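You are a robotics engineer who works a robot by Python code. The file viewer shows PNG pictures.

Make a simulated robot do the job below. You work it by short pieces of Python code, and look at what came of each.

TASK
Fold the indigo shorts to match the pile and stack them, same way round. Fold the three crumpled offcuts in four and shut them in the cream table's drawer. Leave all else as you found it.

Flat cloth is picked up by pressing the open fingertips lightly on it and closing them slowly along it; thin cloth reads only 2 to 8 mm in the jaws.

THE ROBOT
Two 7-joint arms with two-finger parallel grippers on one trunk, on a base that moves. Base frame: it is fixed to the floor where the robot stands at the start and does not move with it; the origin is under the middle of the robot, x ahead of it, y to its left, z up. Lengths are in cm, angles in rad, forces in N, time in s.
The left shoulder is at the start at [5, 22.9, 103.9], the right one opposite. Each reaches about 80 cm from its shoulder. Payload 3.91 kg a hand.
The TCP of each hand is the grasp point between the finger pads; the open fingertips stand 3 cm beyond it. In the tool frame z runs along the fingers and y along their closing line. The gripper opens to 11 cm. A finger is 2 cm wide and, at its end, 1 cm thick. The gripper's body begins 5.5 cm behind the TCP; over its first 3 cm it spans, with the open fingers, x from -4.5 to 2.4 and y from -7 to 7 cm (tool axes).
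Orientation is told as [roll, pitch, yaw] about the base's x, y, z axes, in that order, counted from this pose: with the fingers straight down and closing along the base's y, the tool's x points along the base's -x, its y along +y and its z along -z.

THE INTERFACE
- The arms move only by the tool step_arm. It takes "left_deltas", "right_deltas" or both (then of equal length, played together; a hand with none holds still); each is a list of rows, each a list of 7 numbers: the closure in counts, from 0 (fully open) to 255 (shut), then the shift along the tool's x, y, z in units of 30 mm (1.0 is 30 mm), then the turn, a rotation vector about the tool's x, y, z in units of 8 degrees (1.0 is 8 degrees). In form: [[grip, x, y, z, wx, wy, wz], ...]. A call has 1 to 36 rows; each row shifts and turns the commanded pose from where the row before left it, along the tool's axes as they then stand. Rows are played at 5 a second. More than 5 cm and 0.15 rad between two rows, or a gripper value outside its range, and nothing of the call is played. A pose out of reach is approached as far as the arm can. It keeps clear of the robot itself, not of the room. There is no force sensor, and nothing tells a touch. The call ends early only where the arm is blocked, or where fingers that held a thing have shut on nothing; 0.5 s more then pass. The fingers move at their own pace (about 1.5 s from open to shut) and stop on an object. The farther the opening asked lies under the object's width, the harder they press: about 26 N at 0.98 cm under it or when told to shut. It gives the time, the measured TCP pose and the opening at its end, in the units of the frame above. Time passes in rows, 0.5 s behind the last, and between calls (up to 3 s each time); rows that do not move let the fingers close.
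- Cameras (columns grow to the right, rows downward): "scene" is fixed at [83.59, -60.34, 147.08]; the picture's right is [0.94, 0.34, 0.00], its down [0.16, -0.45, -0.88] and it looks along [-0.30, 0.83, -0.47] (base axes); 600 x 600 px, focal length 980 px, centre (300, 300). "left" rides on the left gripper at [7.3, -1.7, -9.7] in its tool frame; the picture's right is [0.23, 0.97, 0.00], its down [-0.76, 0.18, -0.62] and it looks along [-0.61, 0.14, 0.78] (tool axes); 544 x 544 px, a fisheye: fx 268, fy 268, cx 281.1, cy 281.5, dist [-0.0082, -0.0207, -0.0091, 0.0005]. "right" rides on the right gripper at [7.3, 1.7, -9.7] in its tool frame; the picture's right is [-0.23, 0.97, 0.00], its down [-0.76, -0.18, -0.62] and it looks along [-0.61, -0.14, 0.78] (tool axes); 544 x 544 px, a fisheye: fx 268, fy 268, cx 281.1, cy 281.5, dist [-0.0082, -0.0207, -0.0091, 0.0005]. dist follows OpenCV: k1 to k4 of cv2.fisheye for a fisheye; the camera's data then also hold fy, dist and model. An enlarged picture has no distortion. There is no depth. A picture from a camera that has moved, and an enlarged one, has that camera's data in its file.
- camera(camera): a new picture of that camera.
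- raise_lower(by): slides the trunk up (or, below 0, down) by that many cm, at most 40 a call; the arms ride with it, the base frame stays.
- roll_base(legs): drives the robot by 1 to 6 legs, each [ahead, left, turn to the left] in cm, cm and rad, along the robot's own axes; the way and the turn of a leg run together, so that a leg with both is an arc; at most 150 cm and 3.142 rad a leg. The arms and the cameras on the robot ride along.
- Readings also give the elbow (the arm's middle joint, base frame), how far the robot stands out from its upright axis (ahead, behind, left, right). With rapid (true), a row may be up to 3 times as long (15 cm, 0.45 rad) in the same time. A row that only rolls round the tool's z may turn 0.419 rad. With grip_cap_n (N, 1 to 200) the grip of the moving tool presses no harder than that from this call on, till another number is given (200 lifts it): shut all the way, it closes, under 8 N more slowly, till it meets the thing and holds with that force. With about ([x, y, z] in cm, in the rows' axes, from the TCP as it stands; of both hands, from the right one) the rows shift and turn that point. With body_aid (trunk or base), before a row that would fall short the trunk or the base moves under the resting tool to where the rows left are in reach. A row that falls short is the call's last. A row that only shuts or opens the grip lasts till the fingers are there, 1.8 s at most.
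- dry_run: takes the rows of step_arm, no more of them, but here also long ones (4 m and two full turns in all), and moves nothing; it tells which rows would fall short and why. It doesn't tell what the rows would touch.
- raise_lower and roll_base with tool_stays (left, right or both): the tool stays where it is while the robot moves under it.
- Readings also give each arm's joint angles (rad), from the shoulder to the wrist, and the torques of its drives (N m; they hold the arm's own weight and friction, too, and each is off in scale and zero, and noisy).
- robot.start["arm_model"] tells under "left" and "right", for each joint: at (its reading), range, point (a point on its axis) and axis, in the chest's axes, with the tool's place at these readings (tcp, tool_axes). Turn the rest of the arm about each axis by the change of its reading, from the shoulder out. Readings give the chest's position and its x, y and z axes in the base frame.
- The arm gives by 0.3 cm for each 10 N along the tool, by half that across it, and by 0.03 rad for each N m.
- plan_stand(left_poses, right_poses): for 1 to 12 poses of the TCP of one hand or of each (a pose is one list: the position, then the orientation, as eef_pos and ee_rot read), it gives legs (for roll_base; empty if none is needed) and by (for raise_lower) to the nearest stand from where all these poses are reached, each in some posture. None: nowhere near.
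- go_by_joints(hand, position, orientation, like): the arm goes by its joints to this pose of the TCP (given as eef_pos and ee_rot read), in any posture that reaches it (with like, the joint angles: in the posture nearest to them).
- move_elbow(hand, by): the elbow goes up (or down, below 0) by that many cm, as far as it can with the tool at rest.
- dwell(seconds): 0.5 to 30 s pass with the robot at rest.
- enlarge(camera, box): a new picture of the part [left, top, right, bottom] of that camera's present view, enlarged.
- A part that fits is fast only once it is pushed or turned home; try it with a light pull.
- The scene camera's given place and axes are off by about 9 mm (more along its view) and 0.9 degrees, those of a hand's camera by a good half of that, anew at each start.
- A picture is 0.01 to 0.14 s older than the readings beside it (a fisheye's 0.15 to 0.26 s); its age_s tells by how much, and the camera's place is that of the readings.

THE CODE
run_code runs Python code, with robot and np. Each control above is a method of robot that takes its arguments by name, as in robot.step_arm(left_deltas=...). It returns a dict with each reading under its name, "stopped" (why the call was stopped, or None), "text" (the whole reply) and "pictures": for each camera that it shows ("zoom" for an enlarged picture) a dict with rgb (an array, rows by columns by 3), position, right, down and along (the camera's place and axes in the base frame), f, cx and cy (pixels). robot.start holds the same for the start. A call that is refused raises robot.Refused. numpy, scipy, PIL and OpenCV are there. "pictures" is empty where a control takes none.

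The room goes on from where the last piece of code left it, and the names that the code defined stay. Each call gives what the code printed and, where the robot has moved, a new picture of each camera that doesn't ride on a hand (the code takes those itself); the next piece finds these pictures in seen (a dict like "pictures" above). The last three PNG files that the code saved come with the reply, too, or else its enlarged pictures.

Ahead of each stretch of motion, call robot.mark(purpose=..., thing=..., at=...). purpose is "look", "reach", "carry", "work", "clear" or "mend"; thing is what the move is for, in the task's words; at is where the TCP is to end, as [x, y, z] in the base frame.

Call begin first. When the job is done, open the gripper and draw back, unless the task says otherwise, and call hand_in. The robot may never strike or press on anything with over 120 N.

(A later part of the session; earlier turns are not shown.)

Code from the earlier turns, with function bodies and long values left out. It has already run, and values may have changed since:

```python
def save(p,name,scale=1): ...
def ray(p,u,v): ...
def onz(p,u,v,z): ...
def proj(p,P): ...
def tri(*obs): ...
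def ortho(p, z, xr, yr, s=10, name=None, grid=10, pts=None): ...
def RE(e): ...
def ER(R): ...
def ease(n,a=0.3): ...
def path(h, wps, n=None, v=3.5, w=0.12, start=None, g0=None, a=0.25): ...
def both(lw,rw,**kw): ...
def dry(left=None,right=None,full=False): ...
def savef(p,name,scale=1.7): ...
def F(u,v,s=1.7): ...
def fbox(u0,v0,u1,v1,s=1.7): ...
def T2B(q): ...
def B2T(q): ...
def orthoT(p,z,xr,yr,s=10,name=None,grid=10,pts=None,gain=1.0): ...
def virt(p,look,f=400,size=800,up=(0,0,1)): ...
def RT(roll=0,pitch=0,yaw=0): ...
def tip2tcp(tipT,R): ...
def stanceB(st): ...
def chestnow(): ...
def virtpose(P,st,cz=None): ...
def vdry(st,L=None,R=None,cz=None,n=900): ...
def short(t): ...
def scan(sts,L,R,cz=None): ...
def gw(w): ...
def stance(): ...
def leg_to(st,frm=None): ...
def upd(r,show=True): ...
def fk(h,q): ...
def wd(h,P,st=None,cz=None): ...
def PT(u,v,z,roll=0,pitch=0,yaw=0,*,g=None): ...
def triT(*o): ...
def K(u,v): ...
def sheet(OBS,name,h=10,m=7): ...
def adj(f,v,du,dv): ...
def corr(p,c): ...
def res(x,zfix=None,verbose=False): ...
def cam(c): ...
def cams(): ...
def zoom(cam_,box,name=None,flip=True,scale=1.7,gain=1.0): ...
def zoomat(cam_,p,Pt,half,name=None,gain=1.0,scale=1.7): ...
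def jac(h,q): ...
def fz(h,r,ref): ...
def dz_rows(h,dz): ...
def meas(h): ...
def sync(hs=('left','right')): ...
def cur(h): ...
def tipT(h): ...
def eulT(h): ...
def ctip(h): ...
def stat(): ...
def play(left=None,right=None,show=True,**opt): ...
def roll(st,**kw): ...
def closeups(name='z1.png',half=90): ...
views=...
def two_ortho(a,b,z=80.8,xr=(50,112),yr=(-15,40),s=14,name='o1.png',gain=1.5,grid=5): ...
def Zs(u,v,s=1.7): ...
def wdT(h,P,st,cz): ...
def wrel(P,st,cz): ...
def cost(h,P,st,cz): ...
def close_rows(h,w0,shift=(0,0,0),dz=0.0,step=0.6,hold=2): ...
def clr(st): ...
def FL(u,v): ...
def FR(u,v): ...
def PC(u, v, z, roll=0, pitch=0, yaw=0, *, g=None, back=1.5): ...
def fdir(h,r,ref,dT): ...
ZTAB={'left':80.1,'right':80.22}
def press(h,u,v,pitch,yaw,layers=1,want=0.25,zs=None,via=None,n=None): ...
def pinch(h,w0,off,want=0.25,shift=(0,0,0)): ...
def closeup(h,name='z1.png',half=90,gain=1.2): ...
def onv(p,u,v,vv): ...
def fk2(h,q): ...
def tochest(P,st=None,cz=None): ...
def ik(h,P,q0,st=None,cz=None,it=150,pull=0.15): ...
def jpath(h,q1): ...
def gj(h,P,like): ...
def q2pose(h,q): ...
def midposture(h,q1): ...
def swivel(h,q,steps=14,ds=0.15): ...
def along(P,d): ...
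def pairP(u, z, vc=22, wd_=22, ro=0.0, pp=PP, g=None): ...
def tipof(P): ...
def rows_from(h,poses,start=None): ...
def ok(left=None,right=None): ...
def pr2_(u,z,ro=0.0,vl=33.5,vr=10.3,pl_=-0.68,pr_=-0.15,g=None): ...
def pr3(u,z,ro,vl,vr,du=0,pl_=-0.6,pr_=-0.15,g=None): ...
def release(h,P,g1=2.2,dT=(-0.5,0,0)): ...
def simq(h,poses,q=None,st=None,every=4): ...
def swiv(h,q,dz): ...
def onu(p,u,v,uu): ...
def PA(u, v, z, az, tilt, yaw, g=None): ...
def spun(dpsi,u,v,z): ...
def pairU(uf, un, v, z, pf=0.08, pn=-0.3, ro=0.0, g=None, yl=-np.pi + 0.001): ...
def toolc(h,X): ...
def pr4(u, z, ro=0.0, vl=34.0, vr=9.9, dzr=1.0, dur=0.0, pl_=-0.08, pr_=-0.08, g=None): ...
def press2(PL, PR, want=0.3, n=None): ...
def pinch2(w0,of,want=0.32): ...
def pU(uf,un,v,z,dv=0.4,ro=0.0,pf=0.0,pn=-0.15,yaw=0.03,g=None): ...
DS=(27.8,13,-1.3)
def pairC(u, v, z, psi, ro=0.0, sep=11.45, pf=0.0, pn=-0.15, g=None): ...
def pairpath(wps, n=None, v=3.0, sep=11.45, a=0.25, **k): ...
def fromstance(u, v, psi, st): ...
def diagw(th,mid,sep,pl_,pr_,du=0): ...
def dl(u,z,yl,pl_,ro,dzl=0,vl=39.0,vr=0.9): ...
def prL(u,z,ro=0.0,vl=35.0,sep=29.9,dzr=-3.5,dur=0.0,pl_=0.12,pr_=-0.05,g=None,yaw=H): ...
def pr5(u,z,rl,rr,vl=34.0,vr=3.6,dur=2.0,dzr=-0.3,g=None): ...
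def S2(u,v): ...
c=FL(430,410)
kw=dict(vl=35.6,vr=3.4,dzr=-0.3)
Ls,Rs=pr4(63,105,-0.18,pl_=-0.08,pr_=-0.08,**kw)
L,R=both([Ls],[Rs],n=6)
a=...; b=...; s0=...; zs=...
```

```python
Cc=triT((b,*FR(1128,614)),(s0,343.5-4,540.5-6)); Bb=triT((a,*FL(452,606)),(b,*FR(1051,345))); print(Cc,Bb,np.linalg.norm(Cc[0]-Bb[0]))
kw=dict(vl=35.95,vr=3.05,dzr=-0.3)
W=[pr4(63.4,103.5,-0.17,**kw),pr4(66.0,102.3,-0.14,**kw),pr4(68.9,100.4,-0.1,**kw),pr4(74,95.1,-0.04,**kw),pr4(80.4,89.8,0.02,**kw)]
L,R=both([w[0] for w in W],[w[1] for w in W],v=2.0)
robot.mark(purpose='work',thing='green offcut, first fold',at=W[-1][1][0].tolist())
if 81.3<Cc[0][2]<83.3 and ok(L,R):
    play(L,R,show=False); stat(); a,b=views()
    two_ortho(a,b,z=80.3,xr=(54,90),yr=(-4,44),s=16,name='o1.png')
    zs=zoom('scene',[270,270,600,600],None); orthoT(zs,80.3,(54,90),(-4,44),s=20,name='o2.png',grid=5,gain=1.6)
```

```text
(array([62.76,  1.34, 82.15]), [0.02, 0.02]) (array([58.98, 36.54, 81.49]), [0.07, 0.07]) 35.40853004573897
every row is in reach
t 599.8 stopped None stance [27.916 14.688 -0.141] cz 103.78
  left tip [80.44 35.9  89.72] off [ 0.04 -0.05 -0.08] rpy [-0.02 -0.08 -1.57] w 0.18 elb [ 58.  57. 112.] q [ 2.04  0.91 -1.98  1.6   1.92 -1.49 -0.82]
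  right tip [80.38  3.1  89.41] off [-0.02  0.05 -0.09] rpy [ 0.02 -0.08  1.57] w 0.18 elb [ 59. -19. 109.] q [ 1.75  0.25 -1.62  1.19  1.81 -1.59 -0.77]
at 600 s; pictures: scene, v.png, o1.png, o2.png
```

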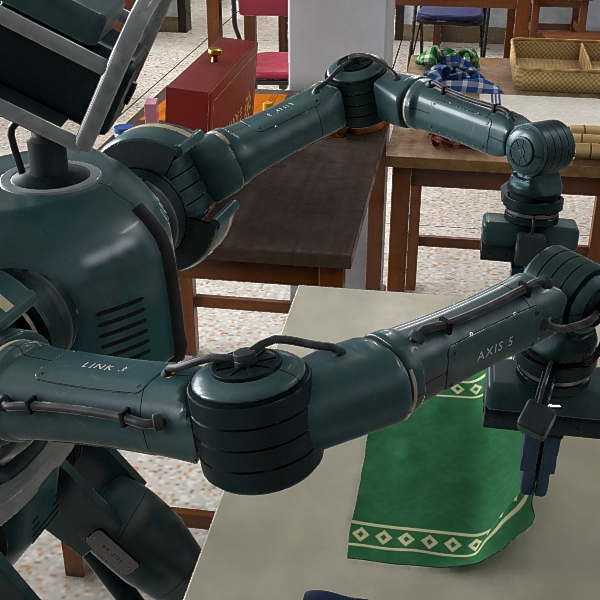

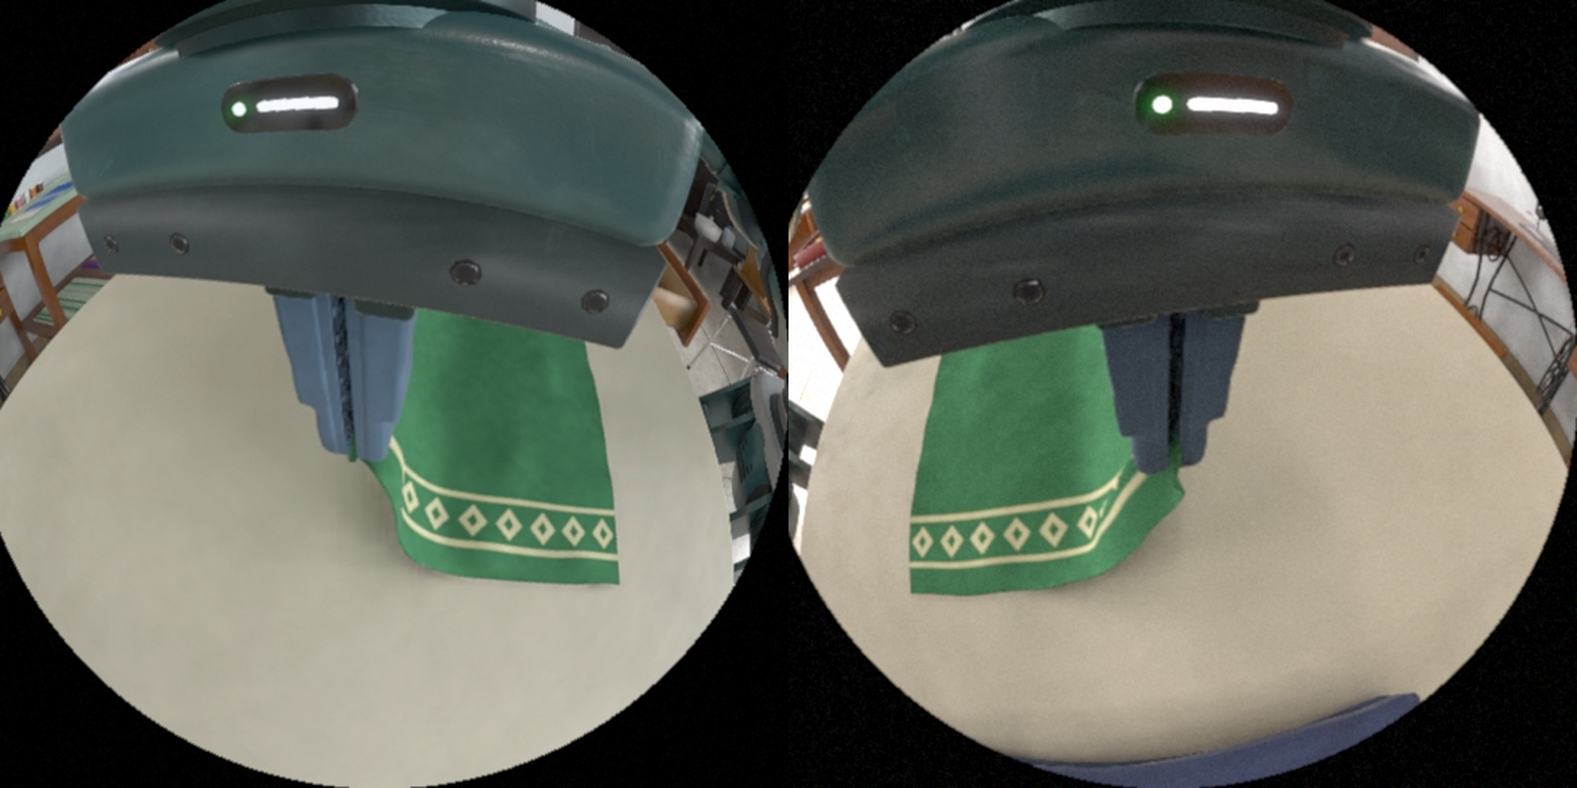

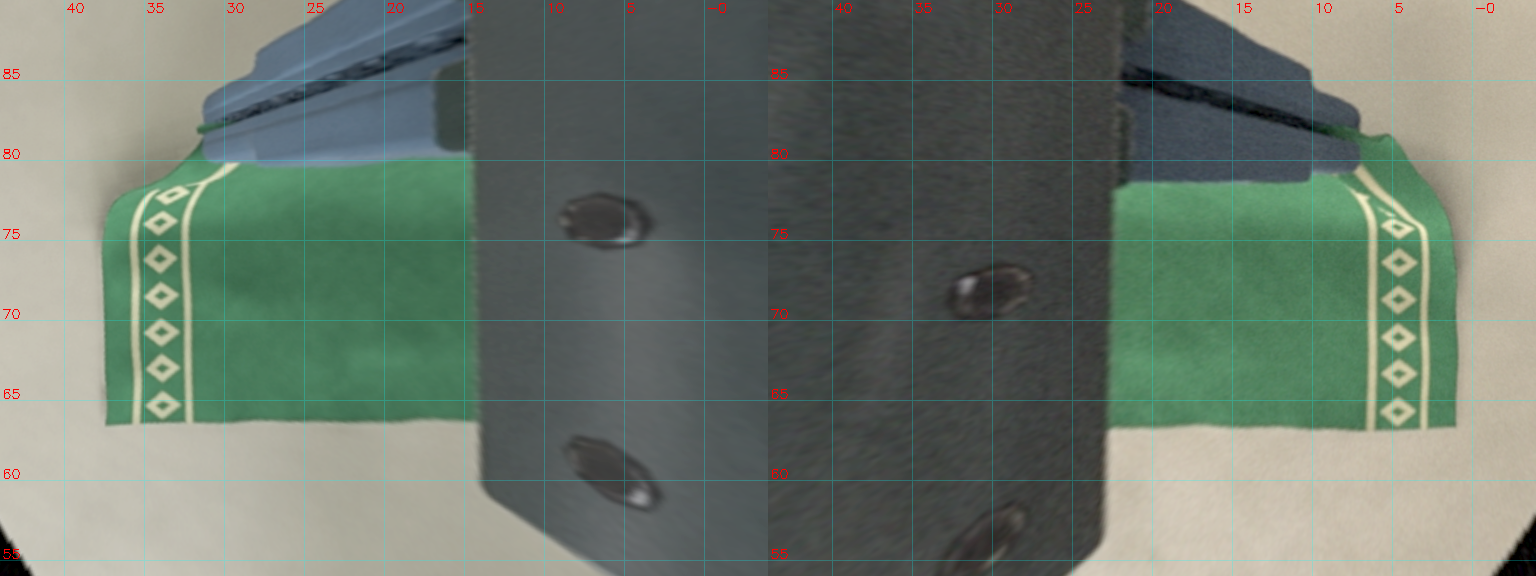

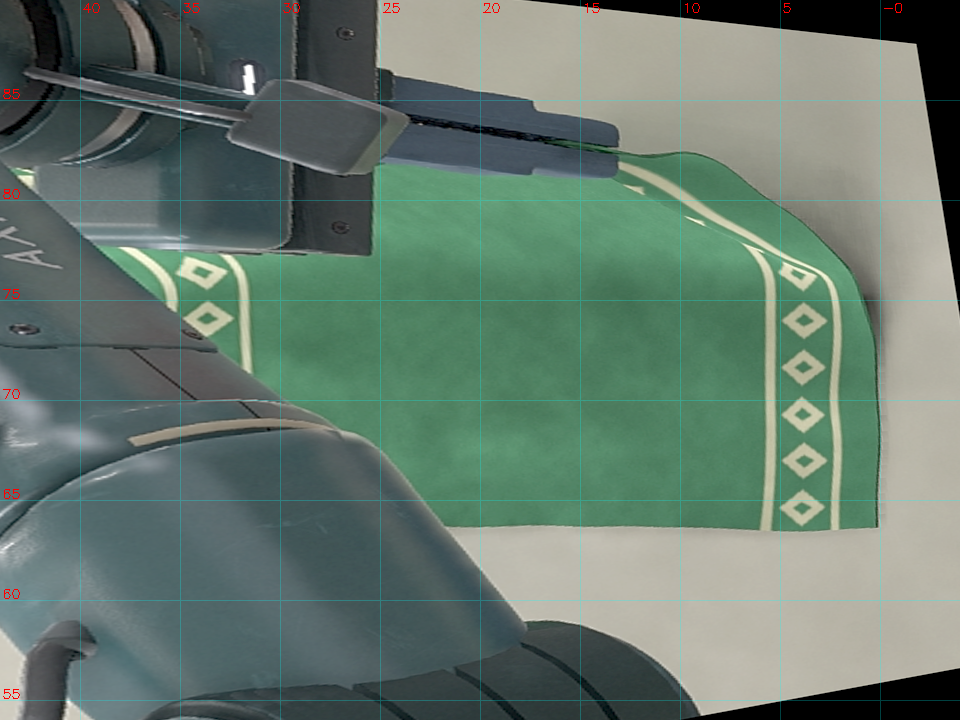

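```python
kw=dict(vl=35.95,vr=2.6)
W=[pr4(77.0,89.4,-0.03,vl=35.95,vr=2.85,dzr=-0.3,dur=0.2),pr4(71.5,86.9,-0.1,dzr=-0.2,dur=0.4,**kw),pr4(67.2,83.9,-0.14,dzr=-0.1,dur=0.5,**kw),pr4(65.3,81.5,-0.16,dzr=0.1,dur=0.5,**kw)]
L,R=both([w[0] for w in W],[w[1] for w in W],v=2.0)
robot.mark(purpose='work',thing='green offcut, first fold',at=W[-1][1][0].tolist())
if ok(L,R):
    play(L,R,show=False); stat(); a,b=views()
    two_ortho(a,b,z=80.5,xr=(54,86),yr=(-4,44),s=16,name='o1.png')
    zs=zoom('scene',[310,380,530,600],'z2.png',gain=1.5)
```

```text
every row is in reach
t 602.6 stopped None stance [27.906 14.69  -0.141] cz 103.63
  left tip [65.32 35.84 81.48] off [ 0.02 -0.11 -0.02] rpy [ 0.16 -0.08 -1.57] w 0.18 elb [ 49.  65. 107.] q [ 2.06  1.31 -2.12  2.4   1.48 -1.3  -0.34]
  right tip [65.77  2.59 81.55] off [-0.03 -0.01 -0.05] rpy [-0.15 -0.08  1.57] w 0.18 elb [ 54. -28. 107.] q [ 1.72  0.58 -1.75  2.09  1.5  -1.32 -0.19]
at 603 s; pictures: scene, v.png, o1.png, z2.png
```

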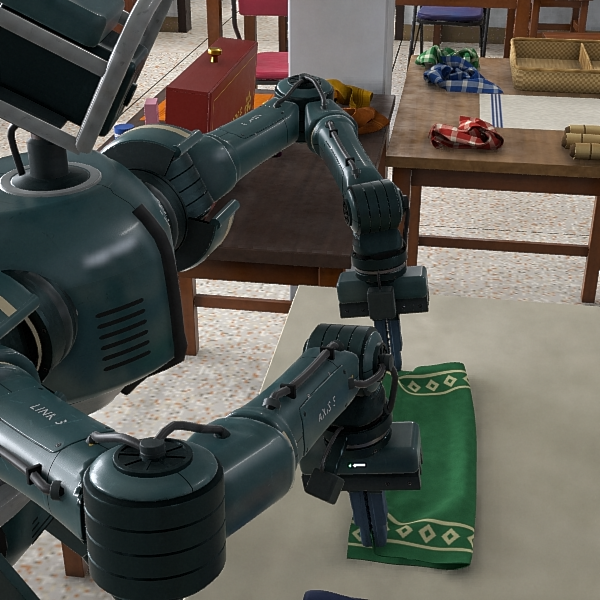

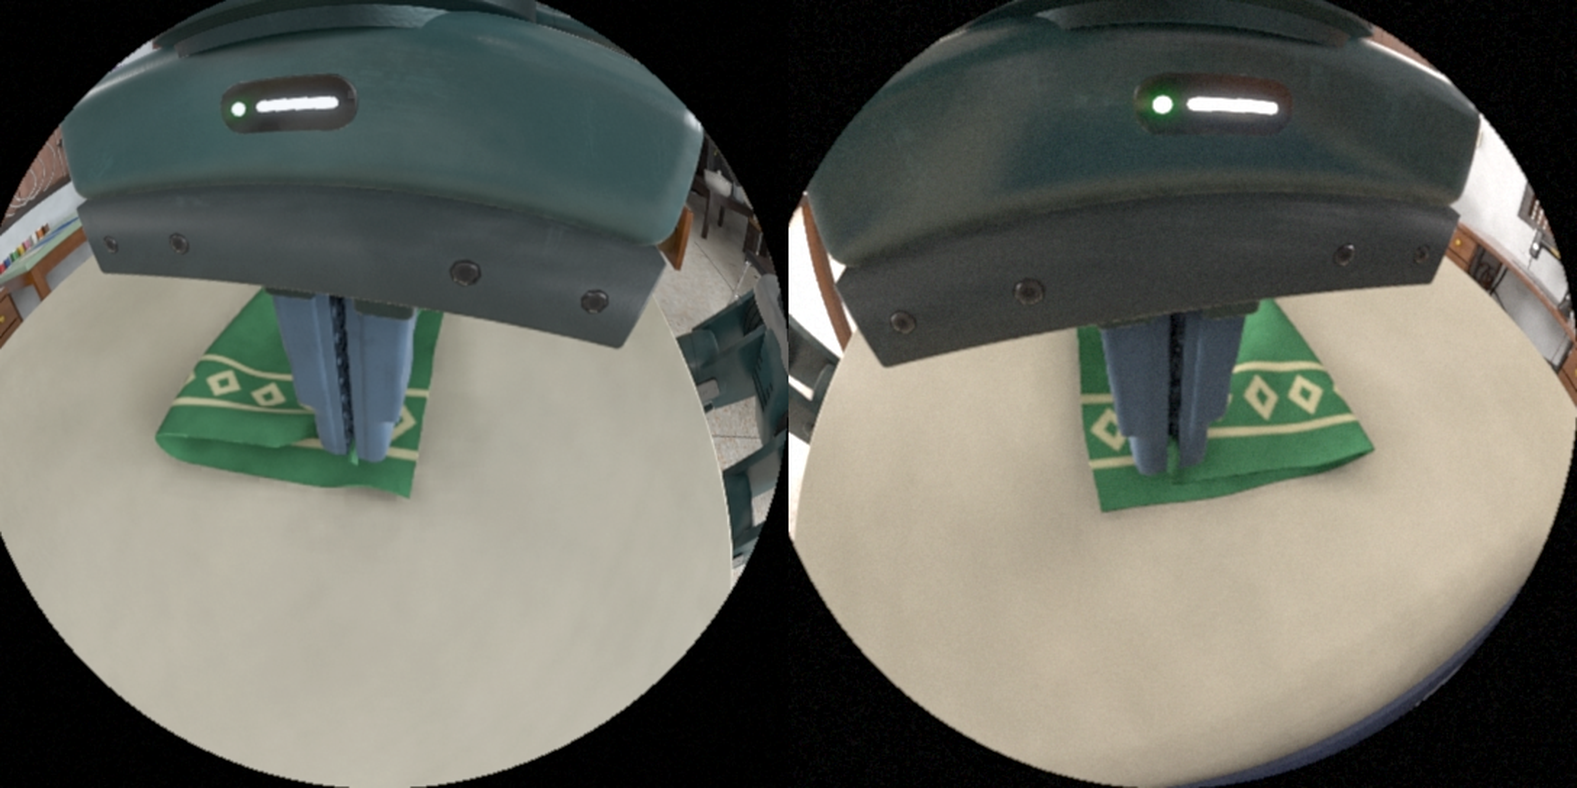

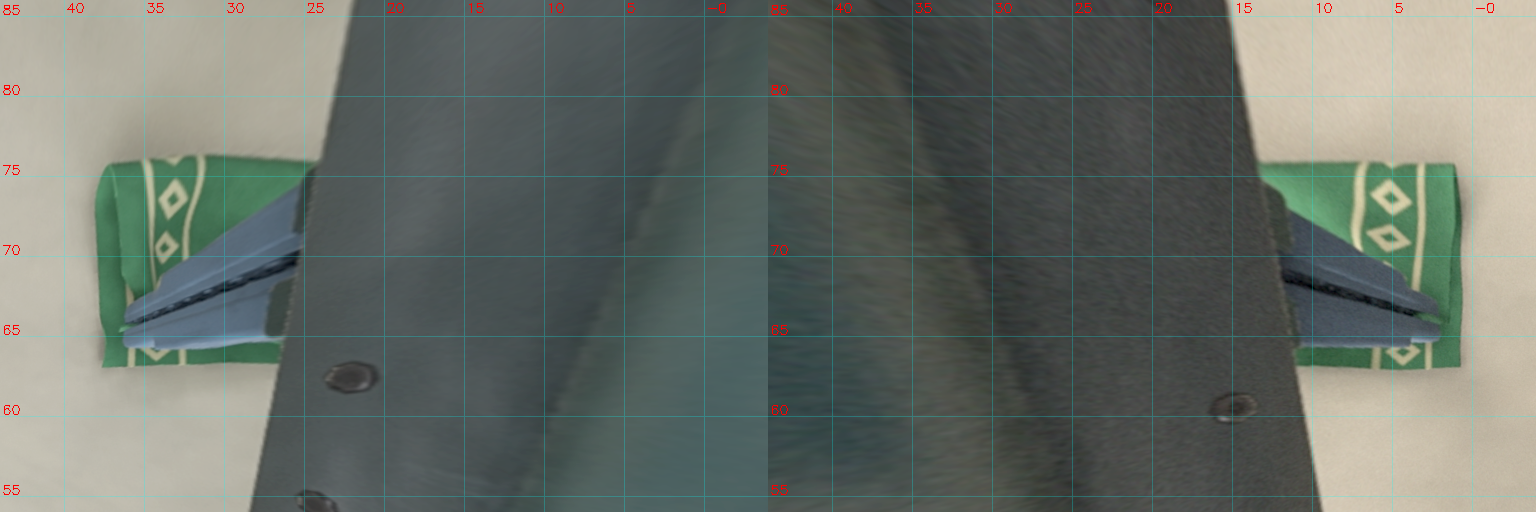

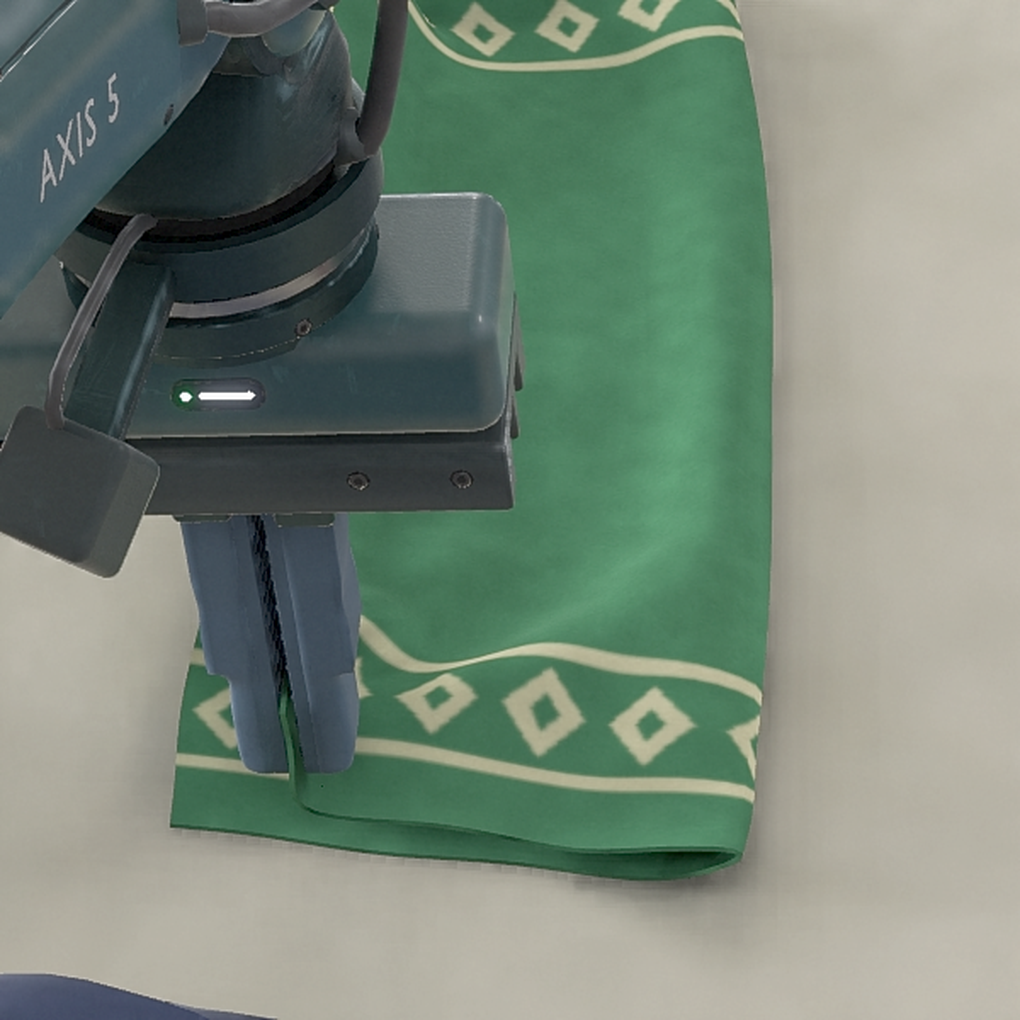

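```python
kg=dict(sep=8.3,pf=-0.16,pn=-0.11)
Pl,Pr_=W[-1]
Lr=release('left',Pl,dT=(-0.7,0,0.2)); Rr=release('right',Pr_,dT=(-0.7,0,0.2))
Eg=pairC(69.3,19.2,84.5,0.0,g=gw(4.5),**kg)
L=path('left',[PT(65,35.4,85,0.13,-0.09,-1.68,g=gw(3.4)),PT(71,28.5,86.5,0.04,-0.13,-2.4),Eg[0]],start=Lr[-1][:2],g0=Lr[-1][2],n=16)
R=path('right',[PT(65,3,85,-0.13,-0.08,1.46,g=gw(3.4)),PT(64.5,10,86.5,-0.04,-0.1,0.75),Eg[1]],start=Rr[-1][:2],g0=Rr[-1][2],n=16)
print(max(np.linalg.norm(np.array(rows_from(h,P))[:,4:],axis=1).max() for h,P in (('left',Lr+L),('right',Rr+R)))*np.radians(8))
if ok(Lr+L,Rr+R):
    robot.mark(purpose='clear',thing='green offcut, folded once',at=Rr[-1][0].tolist())
    play(Lr,Rr,show=False)
    robot.mark(purpose='reach',thing='green offcut, middle line',at=Eg[1][0].tolist())
    play(L,R,show=False); stat(); a,b=views(); two_ortho(a,b,z=80.6,xr=(56,84),yr=(-2,41),s=18,name='o1.png')
```

```text
0.12707900600795355
every row is in reach
t 607.4 stopped None stance [27.92  14.657 -0.141] cz 103.76
  left tip [73.5  19.09 84.49] off [ 0.05 -0.11 -0.01] rpy [-0.   -0.16 -3.14] w 4.51 elb [ 65.  46. 111.] q [ 1.85  0.51 -1.87  1.64  1.96 -1.46 -1.95]
  right tip [65.16 19.21 84.44] off [ 0.01  0.01 -0.06] rpy [-0.   -0.11  0.01] w 4.51 elb [ 60. -10. 111.] q [ 1.81 -0.02 -1.71  1.7   1.68 -1.4   1.55]
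at 607 s; pictures: scene, v.png, o1.png
```

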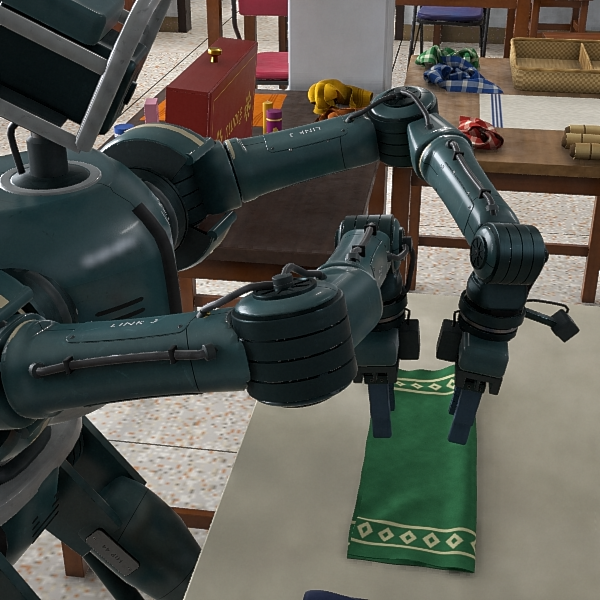

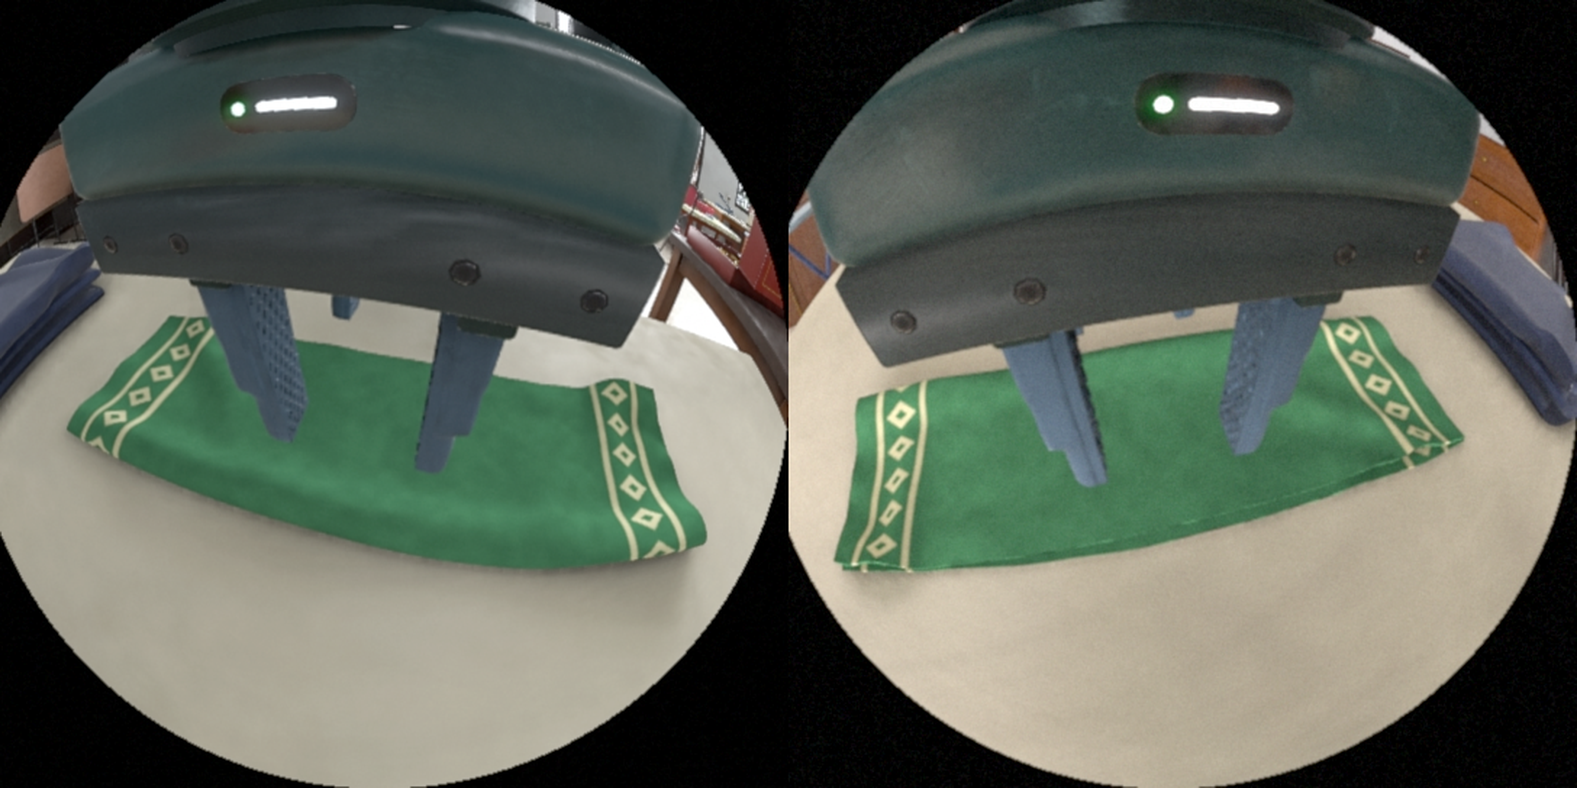

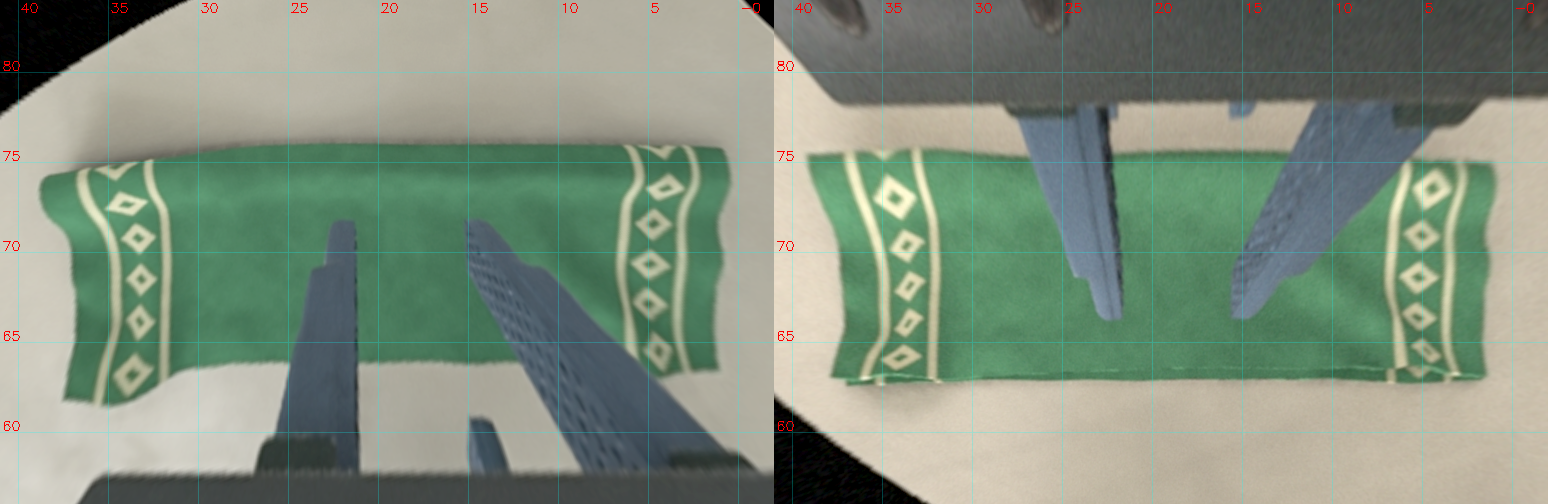

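```python
kg=dict(sep=7.8,pf=-0.18,pn=-0.11)
PLp,PRp=pairC(69.35,19.2,80.5,0.0,g=gw(4.5),**kg)
PLp=(PLp[0]+[0,0,ZTAB['left']+0.42-80.5],PLp[1],PLp[2]); PRp=(PRp[0]+[0,0,ZTAB['right']+0.35-80.5],PRp[1],PRp[2])
robot.mark(purpose='reach',thing='green offcut, middle line',at=PRp[0].tolist())
of=press2(PLp,PRp)
if of: 
    pinch2(4.5,of); closeup('left','z1.png',half=110); closeup('right','z2.png',half=110)
```

```text
every row is in reach
{'left': (np.float64(0.29), np.float64(80.51)), 'right': (np.float64(0.27), np.float64(80.54))}
t 617.6 stopped None stance [27.882 14.675 -0.141] cz 103.7
  left tip [73.37 19.03 80.52] off [ 0.12 -0.17  0.32] rpy [ 0.   -0.17 -3.14] w 0.67 elb [ 65.  46. 109.] q [ 1.78  0.5  -1.91  1.63  1.92 -1.39 -1.96]
  right tip [65.45 19.23 80.55] off [-0.    0.03  0.33] rpy [ 0.   -0.12 -0.  ] w 0.81 elb [ 60. -10. 109.] q [ 1.74 -0.03 -1.77  1.69  1.6  -1.35  1.58]
at 618 s; pictures: scene, z1.png, z2.png
```

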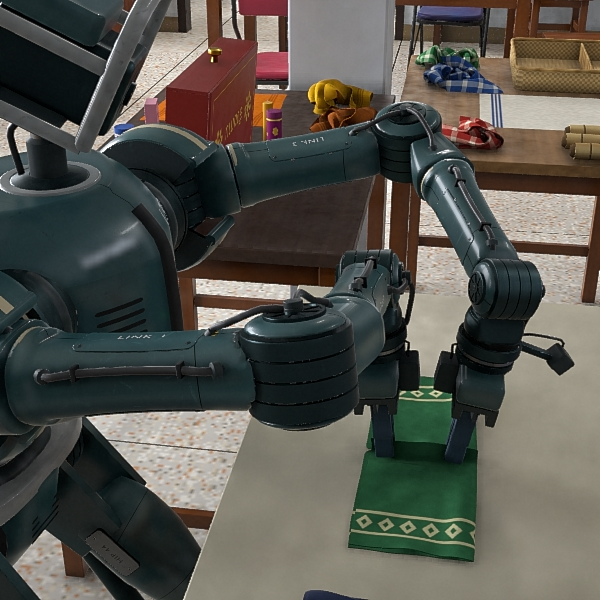

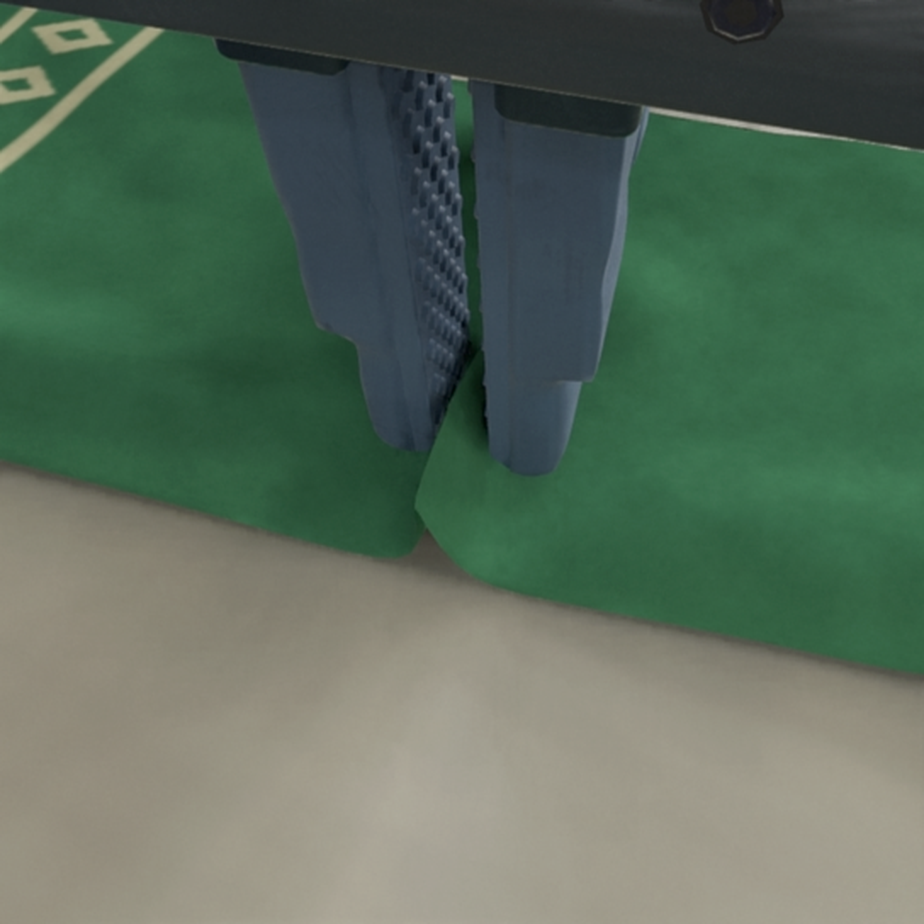

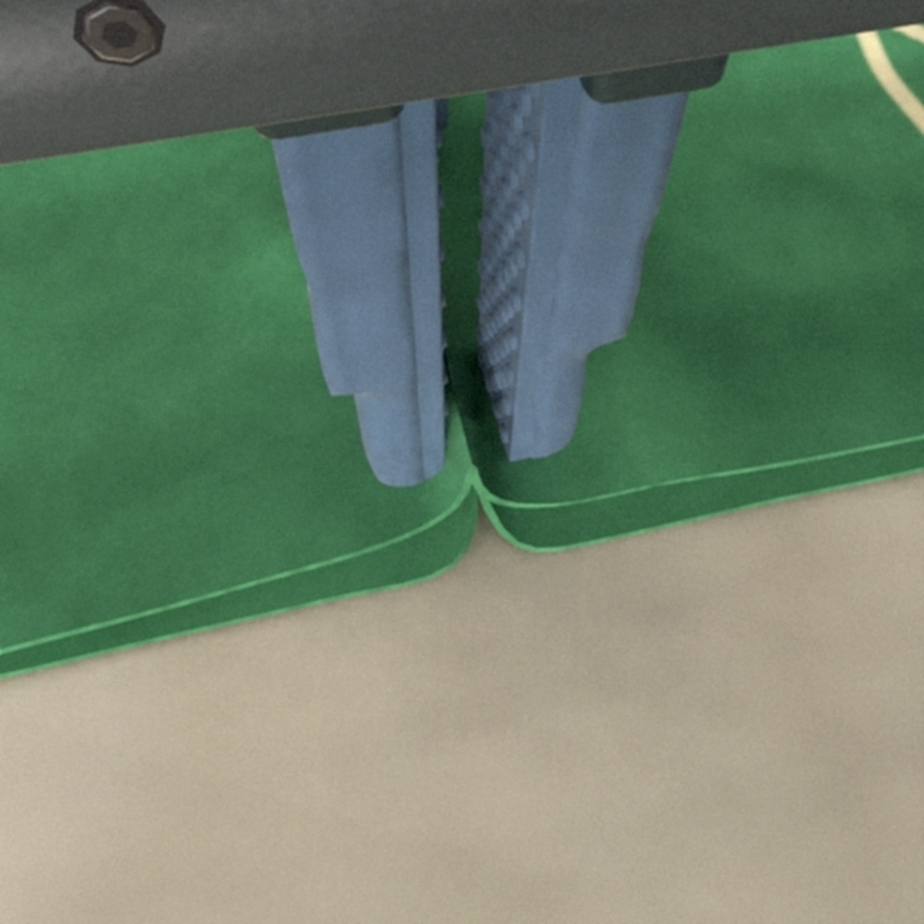

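```python
robot.mark(purpose='carry',thing='green offcut',at=(cur('right')[0]+[0,0,18]).tolist())
dzs=(0.3,0.42,0.54,0.66,0.9,1.5,2.5,3.7,4.8,5.5)
La=[(cur('left')[0]+[0,0,dz],cur('left')[1],255.0) for dz in dzs]
Ra=[(cur('right')[0]+[0,0,dz],cur('right')[1],255.0) for dz in dzs]
play(La,Ra); closeup('left','z1.png',half=130); closeup('right','z2.png',half=130)
```

```text
t 620.0 stopped None stance [27.912 14.669 -0.141] cz 103.76
  left tip [73.32 19.1  85.71] off [ 0.07 -0.1   0.01] rpy [ 0.   -0.18 -3.14] w 0.41 elb [ 65.  46. 111.] q [ 1.87  0.51 -1.86  1.63  1.99 -1.48 -1.96]
  right tip [65.47 19.24 85.74] off [0.02 0.04 0.02] rpy [ 0.   -0.11 -0.  ] w 0.41 elb [ 60. -10. 111.] q [ 1.83 -0.02 -1.68  1.68  1.7  -1.42  1.54]
at 620 s; pictures: scene, z1.png, z2.png
```

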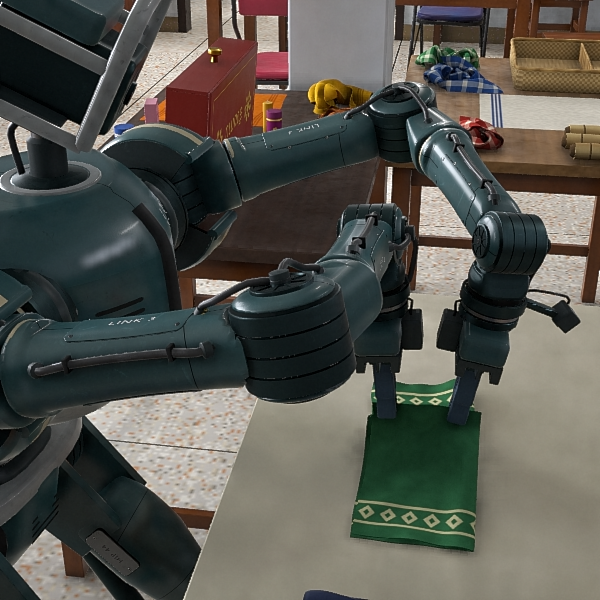

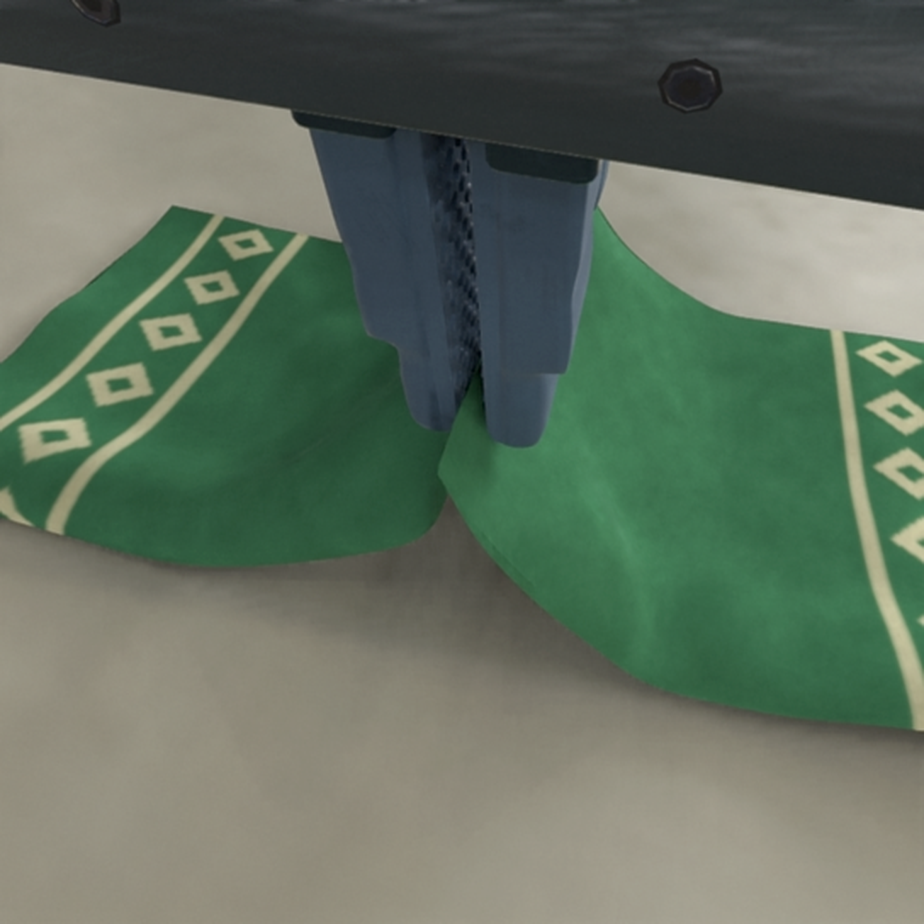

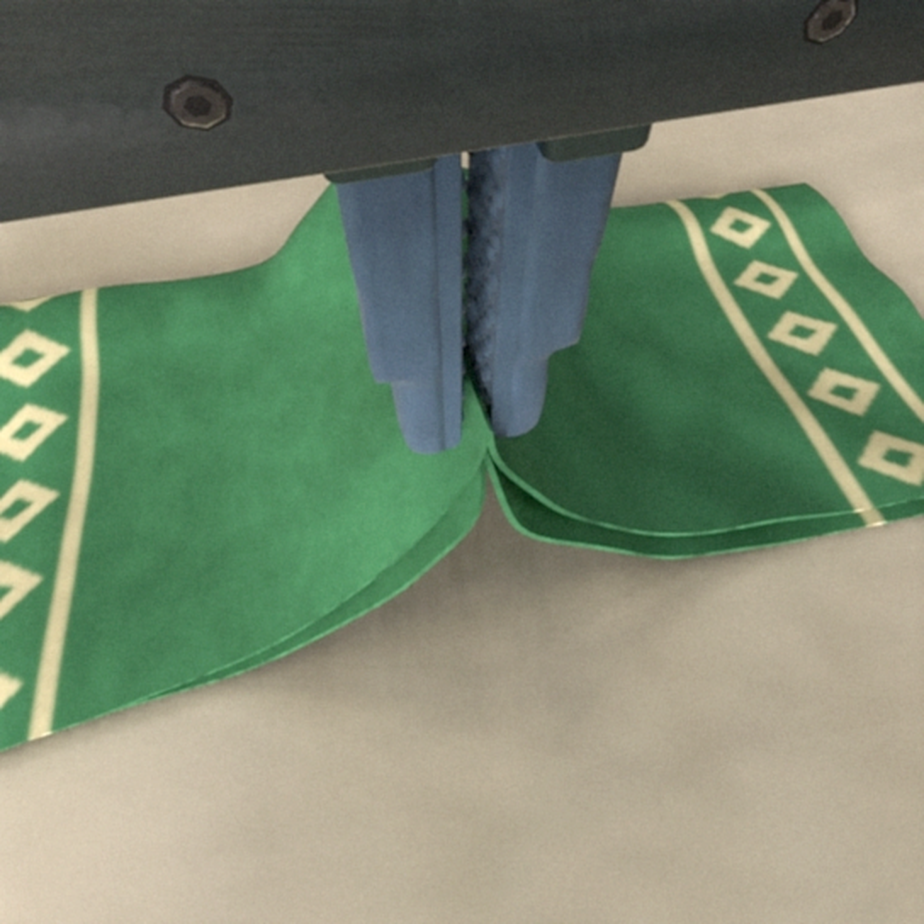

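```python
u_,v_,ps_=fromstance(37.2,-29,0,DS)
zc=(ctip('left')[2]+ctip('right')[2])/2
L2,R2=pairpath([(69.35,19.2,zc,0,0),(69.35,18.5,97.5,0.15,0.02),(u_,v_,105,ps_,0.28)],**kg); print(len(L2),u_,v_,ps_)
robot.mark(purpose='carry',thing='green offcut to the drawer',at=R2[-1][0].tolist())
if ok(L2,R2):
    play(L2,R2,show=False); stat(); a,b=views(); s0=cam('scene'); zs=zoomat('scene',s0,[u_,v_,96],120,'z2.png',gain=1.5)
```

```text
18 70.16334670542031 6.472433549444725 1.159
every row is in reach
t 624.0 stopped None stance [27.92  14.657 -0.141] cz 103.75
  left tip [ 71.77   9.82 105.08] off [ 0.05 -0.23  0.08] rpy [ 0.28 -0.19 -1.99] w 0.41 elb [ 58.  44. 124.] q [ 2.35  0.42 -1.83  1.67  2.17 -1.28 -0.64]
  right tip [ 68.51   2.98 105.03] off [-0.09  0.08  0.03] rpy [-0.28 -0.11  1.17] w 0.37 elb [ 53. -24. 117.] q [ 2.05  0.46 -1.39  1.8   1.8  -1.76  0.09]
at 625 s; pictures: scene, v.png, z2.png
```

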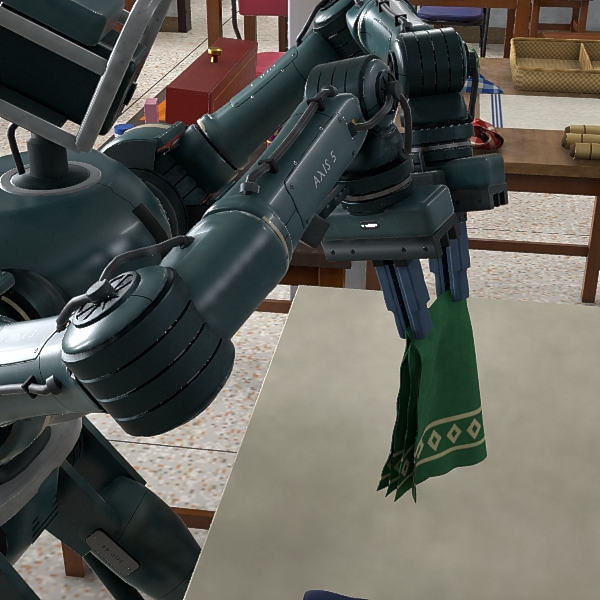

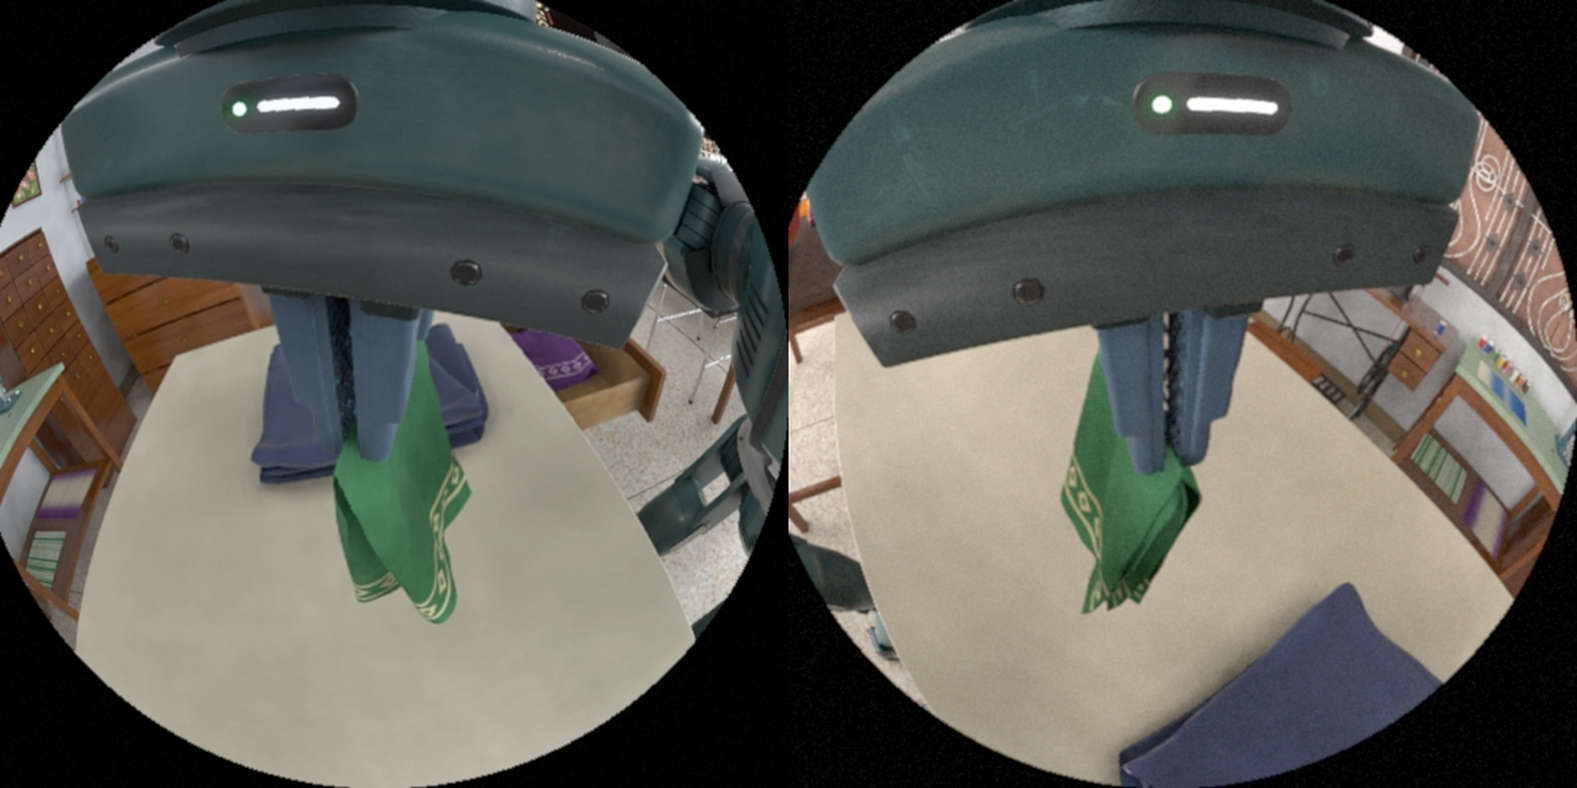

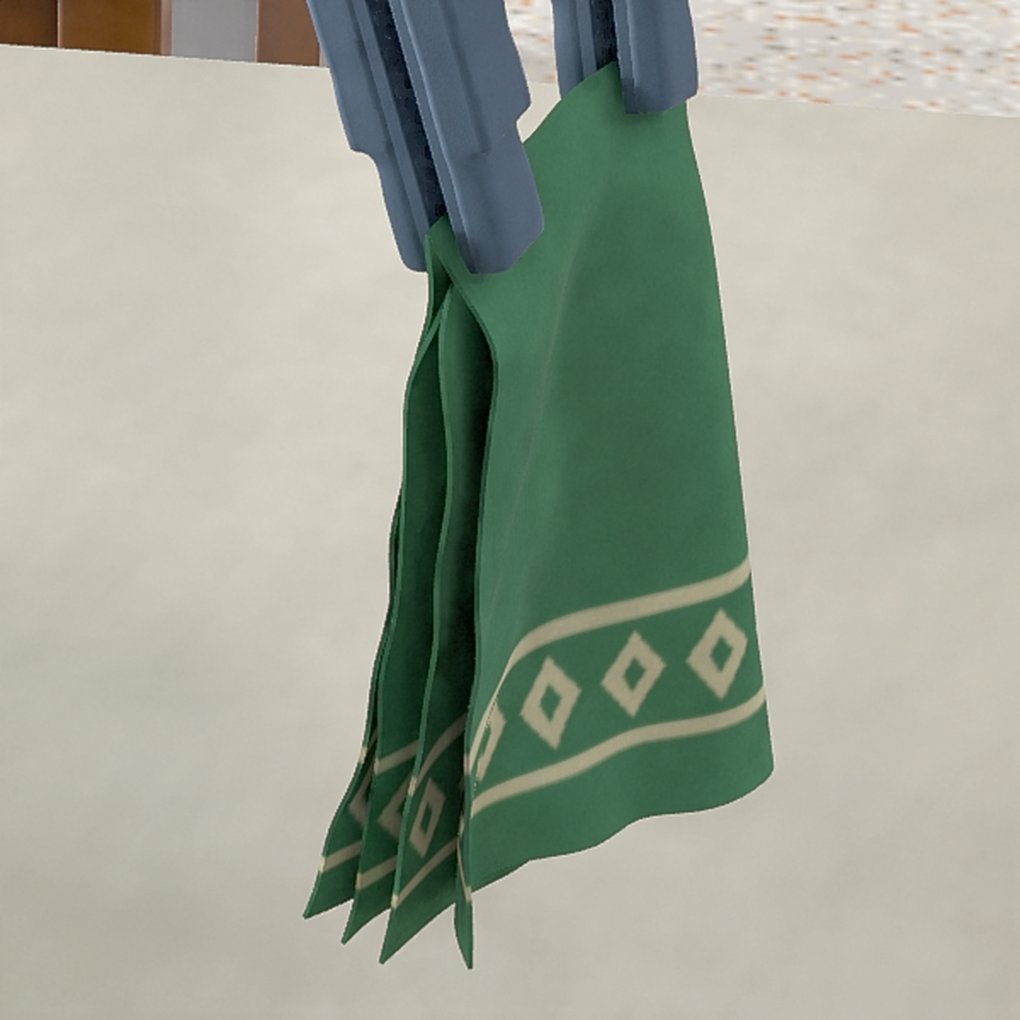

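```python
o=np.array([4,6])*1020/240
pts={'open robot-side':triT((b,*FR(1083,612)),(zs,*Zs(*(np.array([304,917])-o)))),
'open outer':triT((b,*FR(1139,602)),(zs,*Zs(*(np.array([472,968])-o)))),
'fold outer':triT((a,*FL(359,602)),(zs,*Zs(*(np.array([773,775])-o)))),
'fold robot-side':triT((a,*FL(450,615)),(b,*FR(1061,497)))}
e1=np.array([np.cos(ps_),np.sin(ps_)]); e2=np.array([-e1[1],e1[0]])
for k_,(X,e_) in pts.items():
    d=X[:2]-[u_,v_]; print(k_,X,e_,'along',round(d@e1,1),'left',round(d@e2,1),'drop',round(105-X[2],1))
robot.mark(purpose='carry',thing='green offcut to the drawer',at=T2B([33,-29,108]).tolist())
if min(X[2] for X,e_ in pts.values())>86.3:
    r=roll(DS); a,b=views(); two_ortho(a,b,z=70,xr=(22,54),yr=(-52,-14),s=20)
```

```text
open robot-side [65.79  2.04 88.17] [0.06, 0.06] along -5.8 left 2.2 drop 16.8
open outer [69.64  0.62 88.29] [0.01, 0.01] along -5.6 left -1.9 drop 16.7
fold outer [76.25  9.26 88.14] [0.13, 0.13] along 5.0 left -4.5 drop 16.9
fold robot-side [69.88 11.48 86.99] [0.12, 0.12] along 4.5 left 2.3 drop 18.0
t 627.9 stopped None stance [27.829 13.045 -1.285] cz 103.74
  left tip [ 41.56 -28.86 105.11] off [0. 0. 0.] rpy [ 0.29 -0.19 -3.13] w 0.41 elb [ 68.  -3. 124.] q [ 2.35  0.42 -1.83  1.68  2.16 -1.28 -0.63]
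  right tip [ 34.02 -28.78 105.1 ] off [0. 0. 0.] rpy [-0.28 -0.11  0.03] w 0.37 elb [  3. -26. 117.] q [ 2.05  0.46 -1.38  1.8   1.8  -1.76  0.09]
at 629 s; pictures: scene, v.png, o1.png
```

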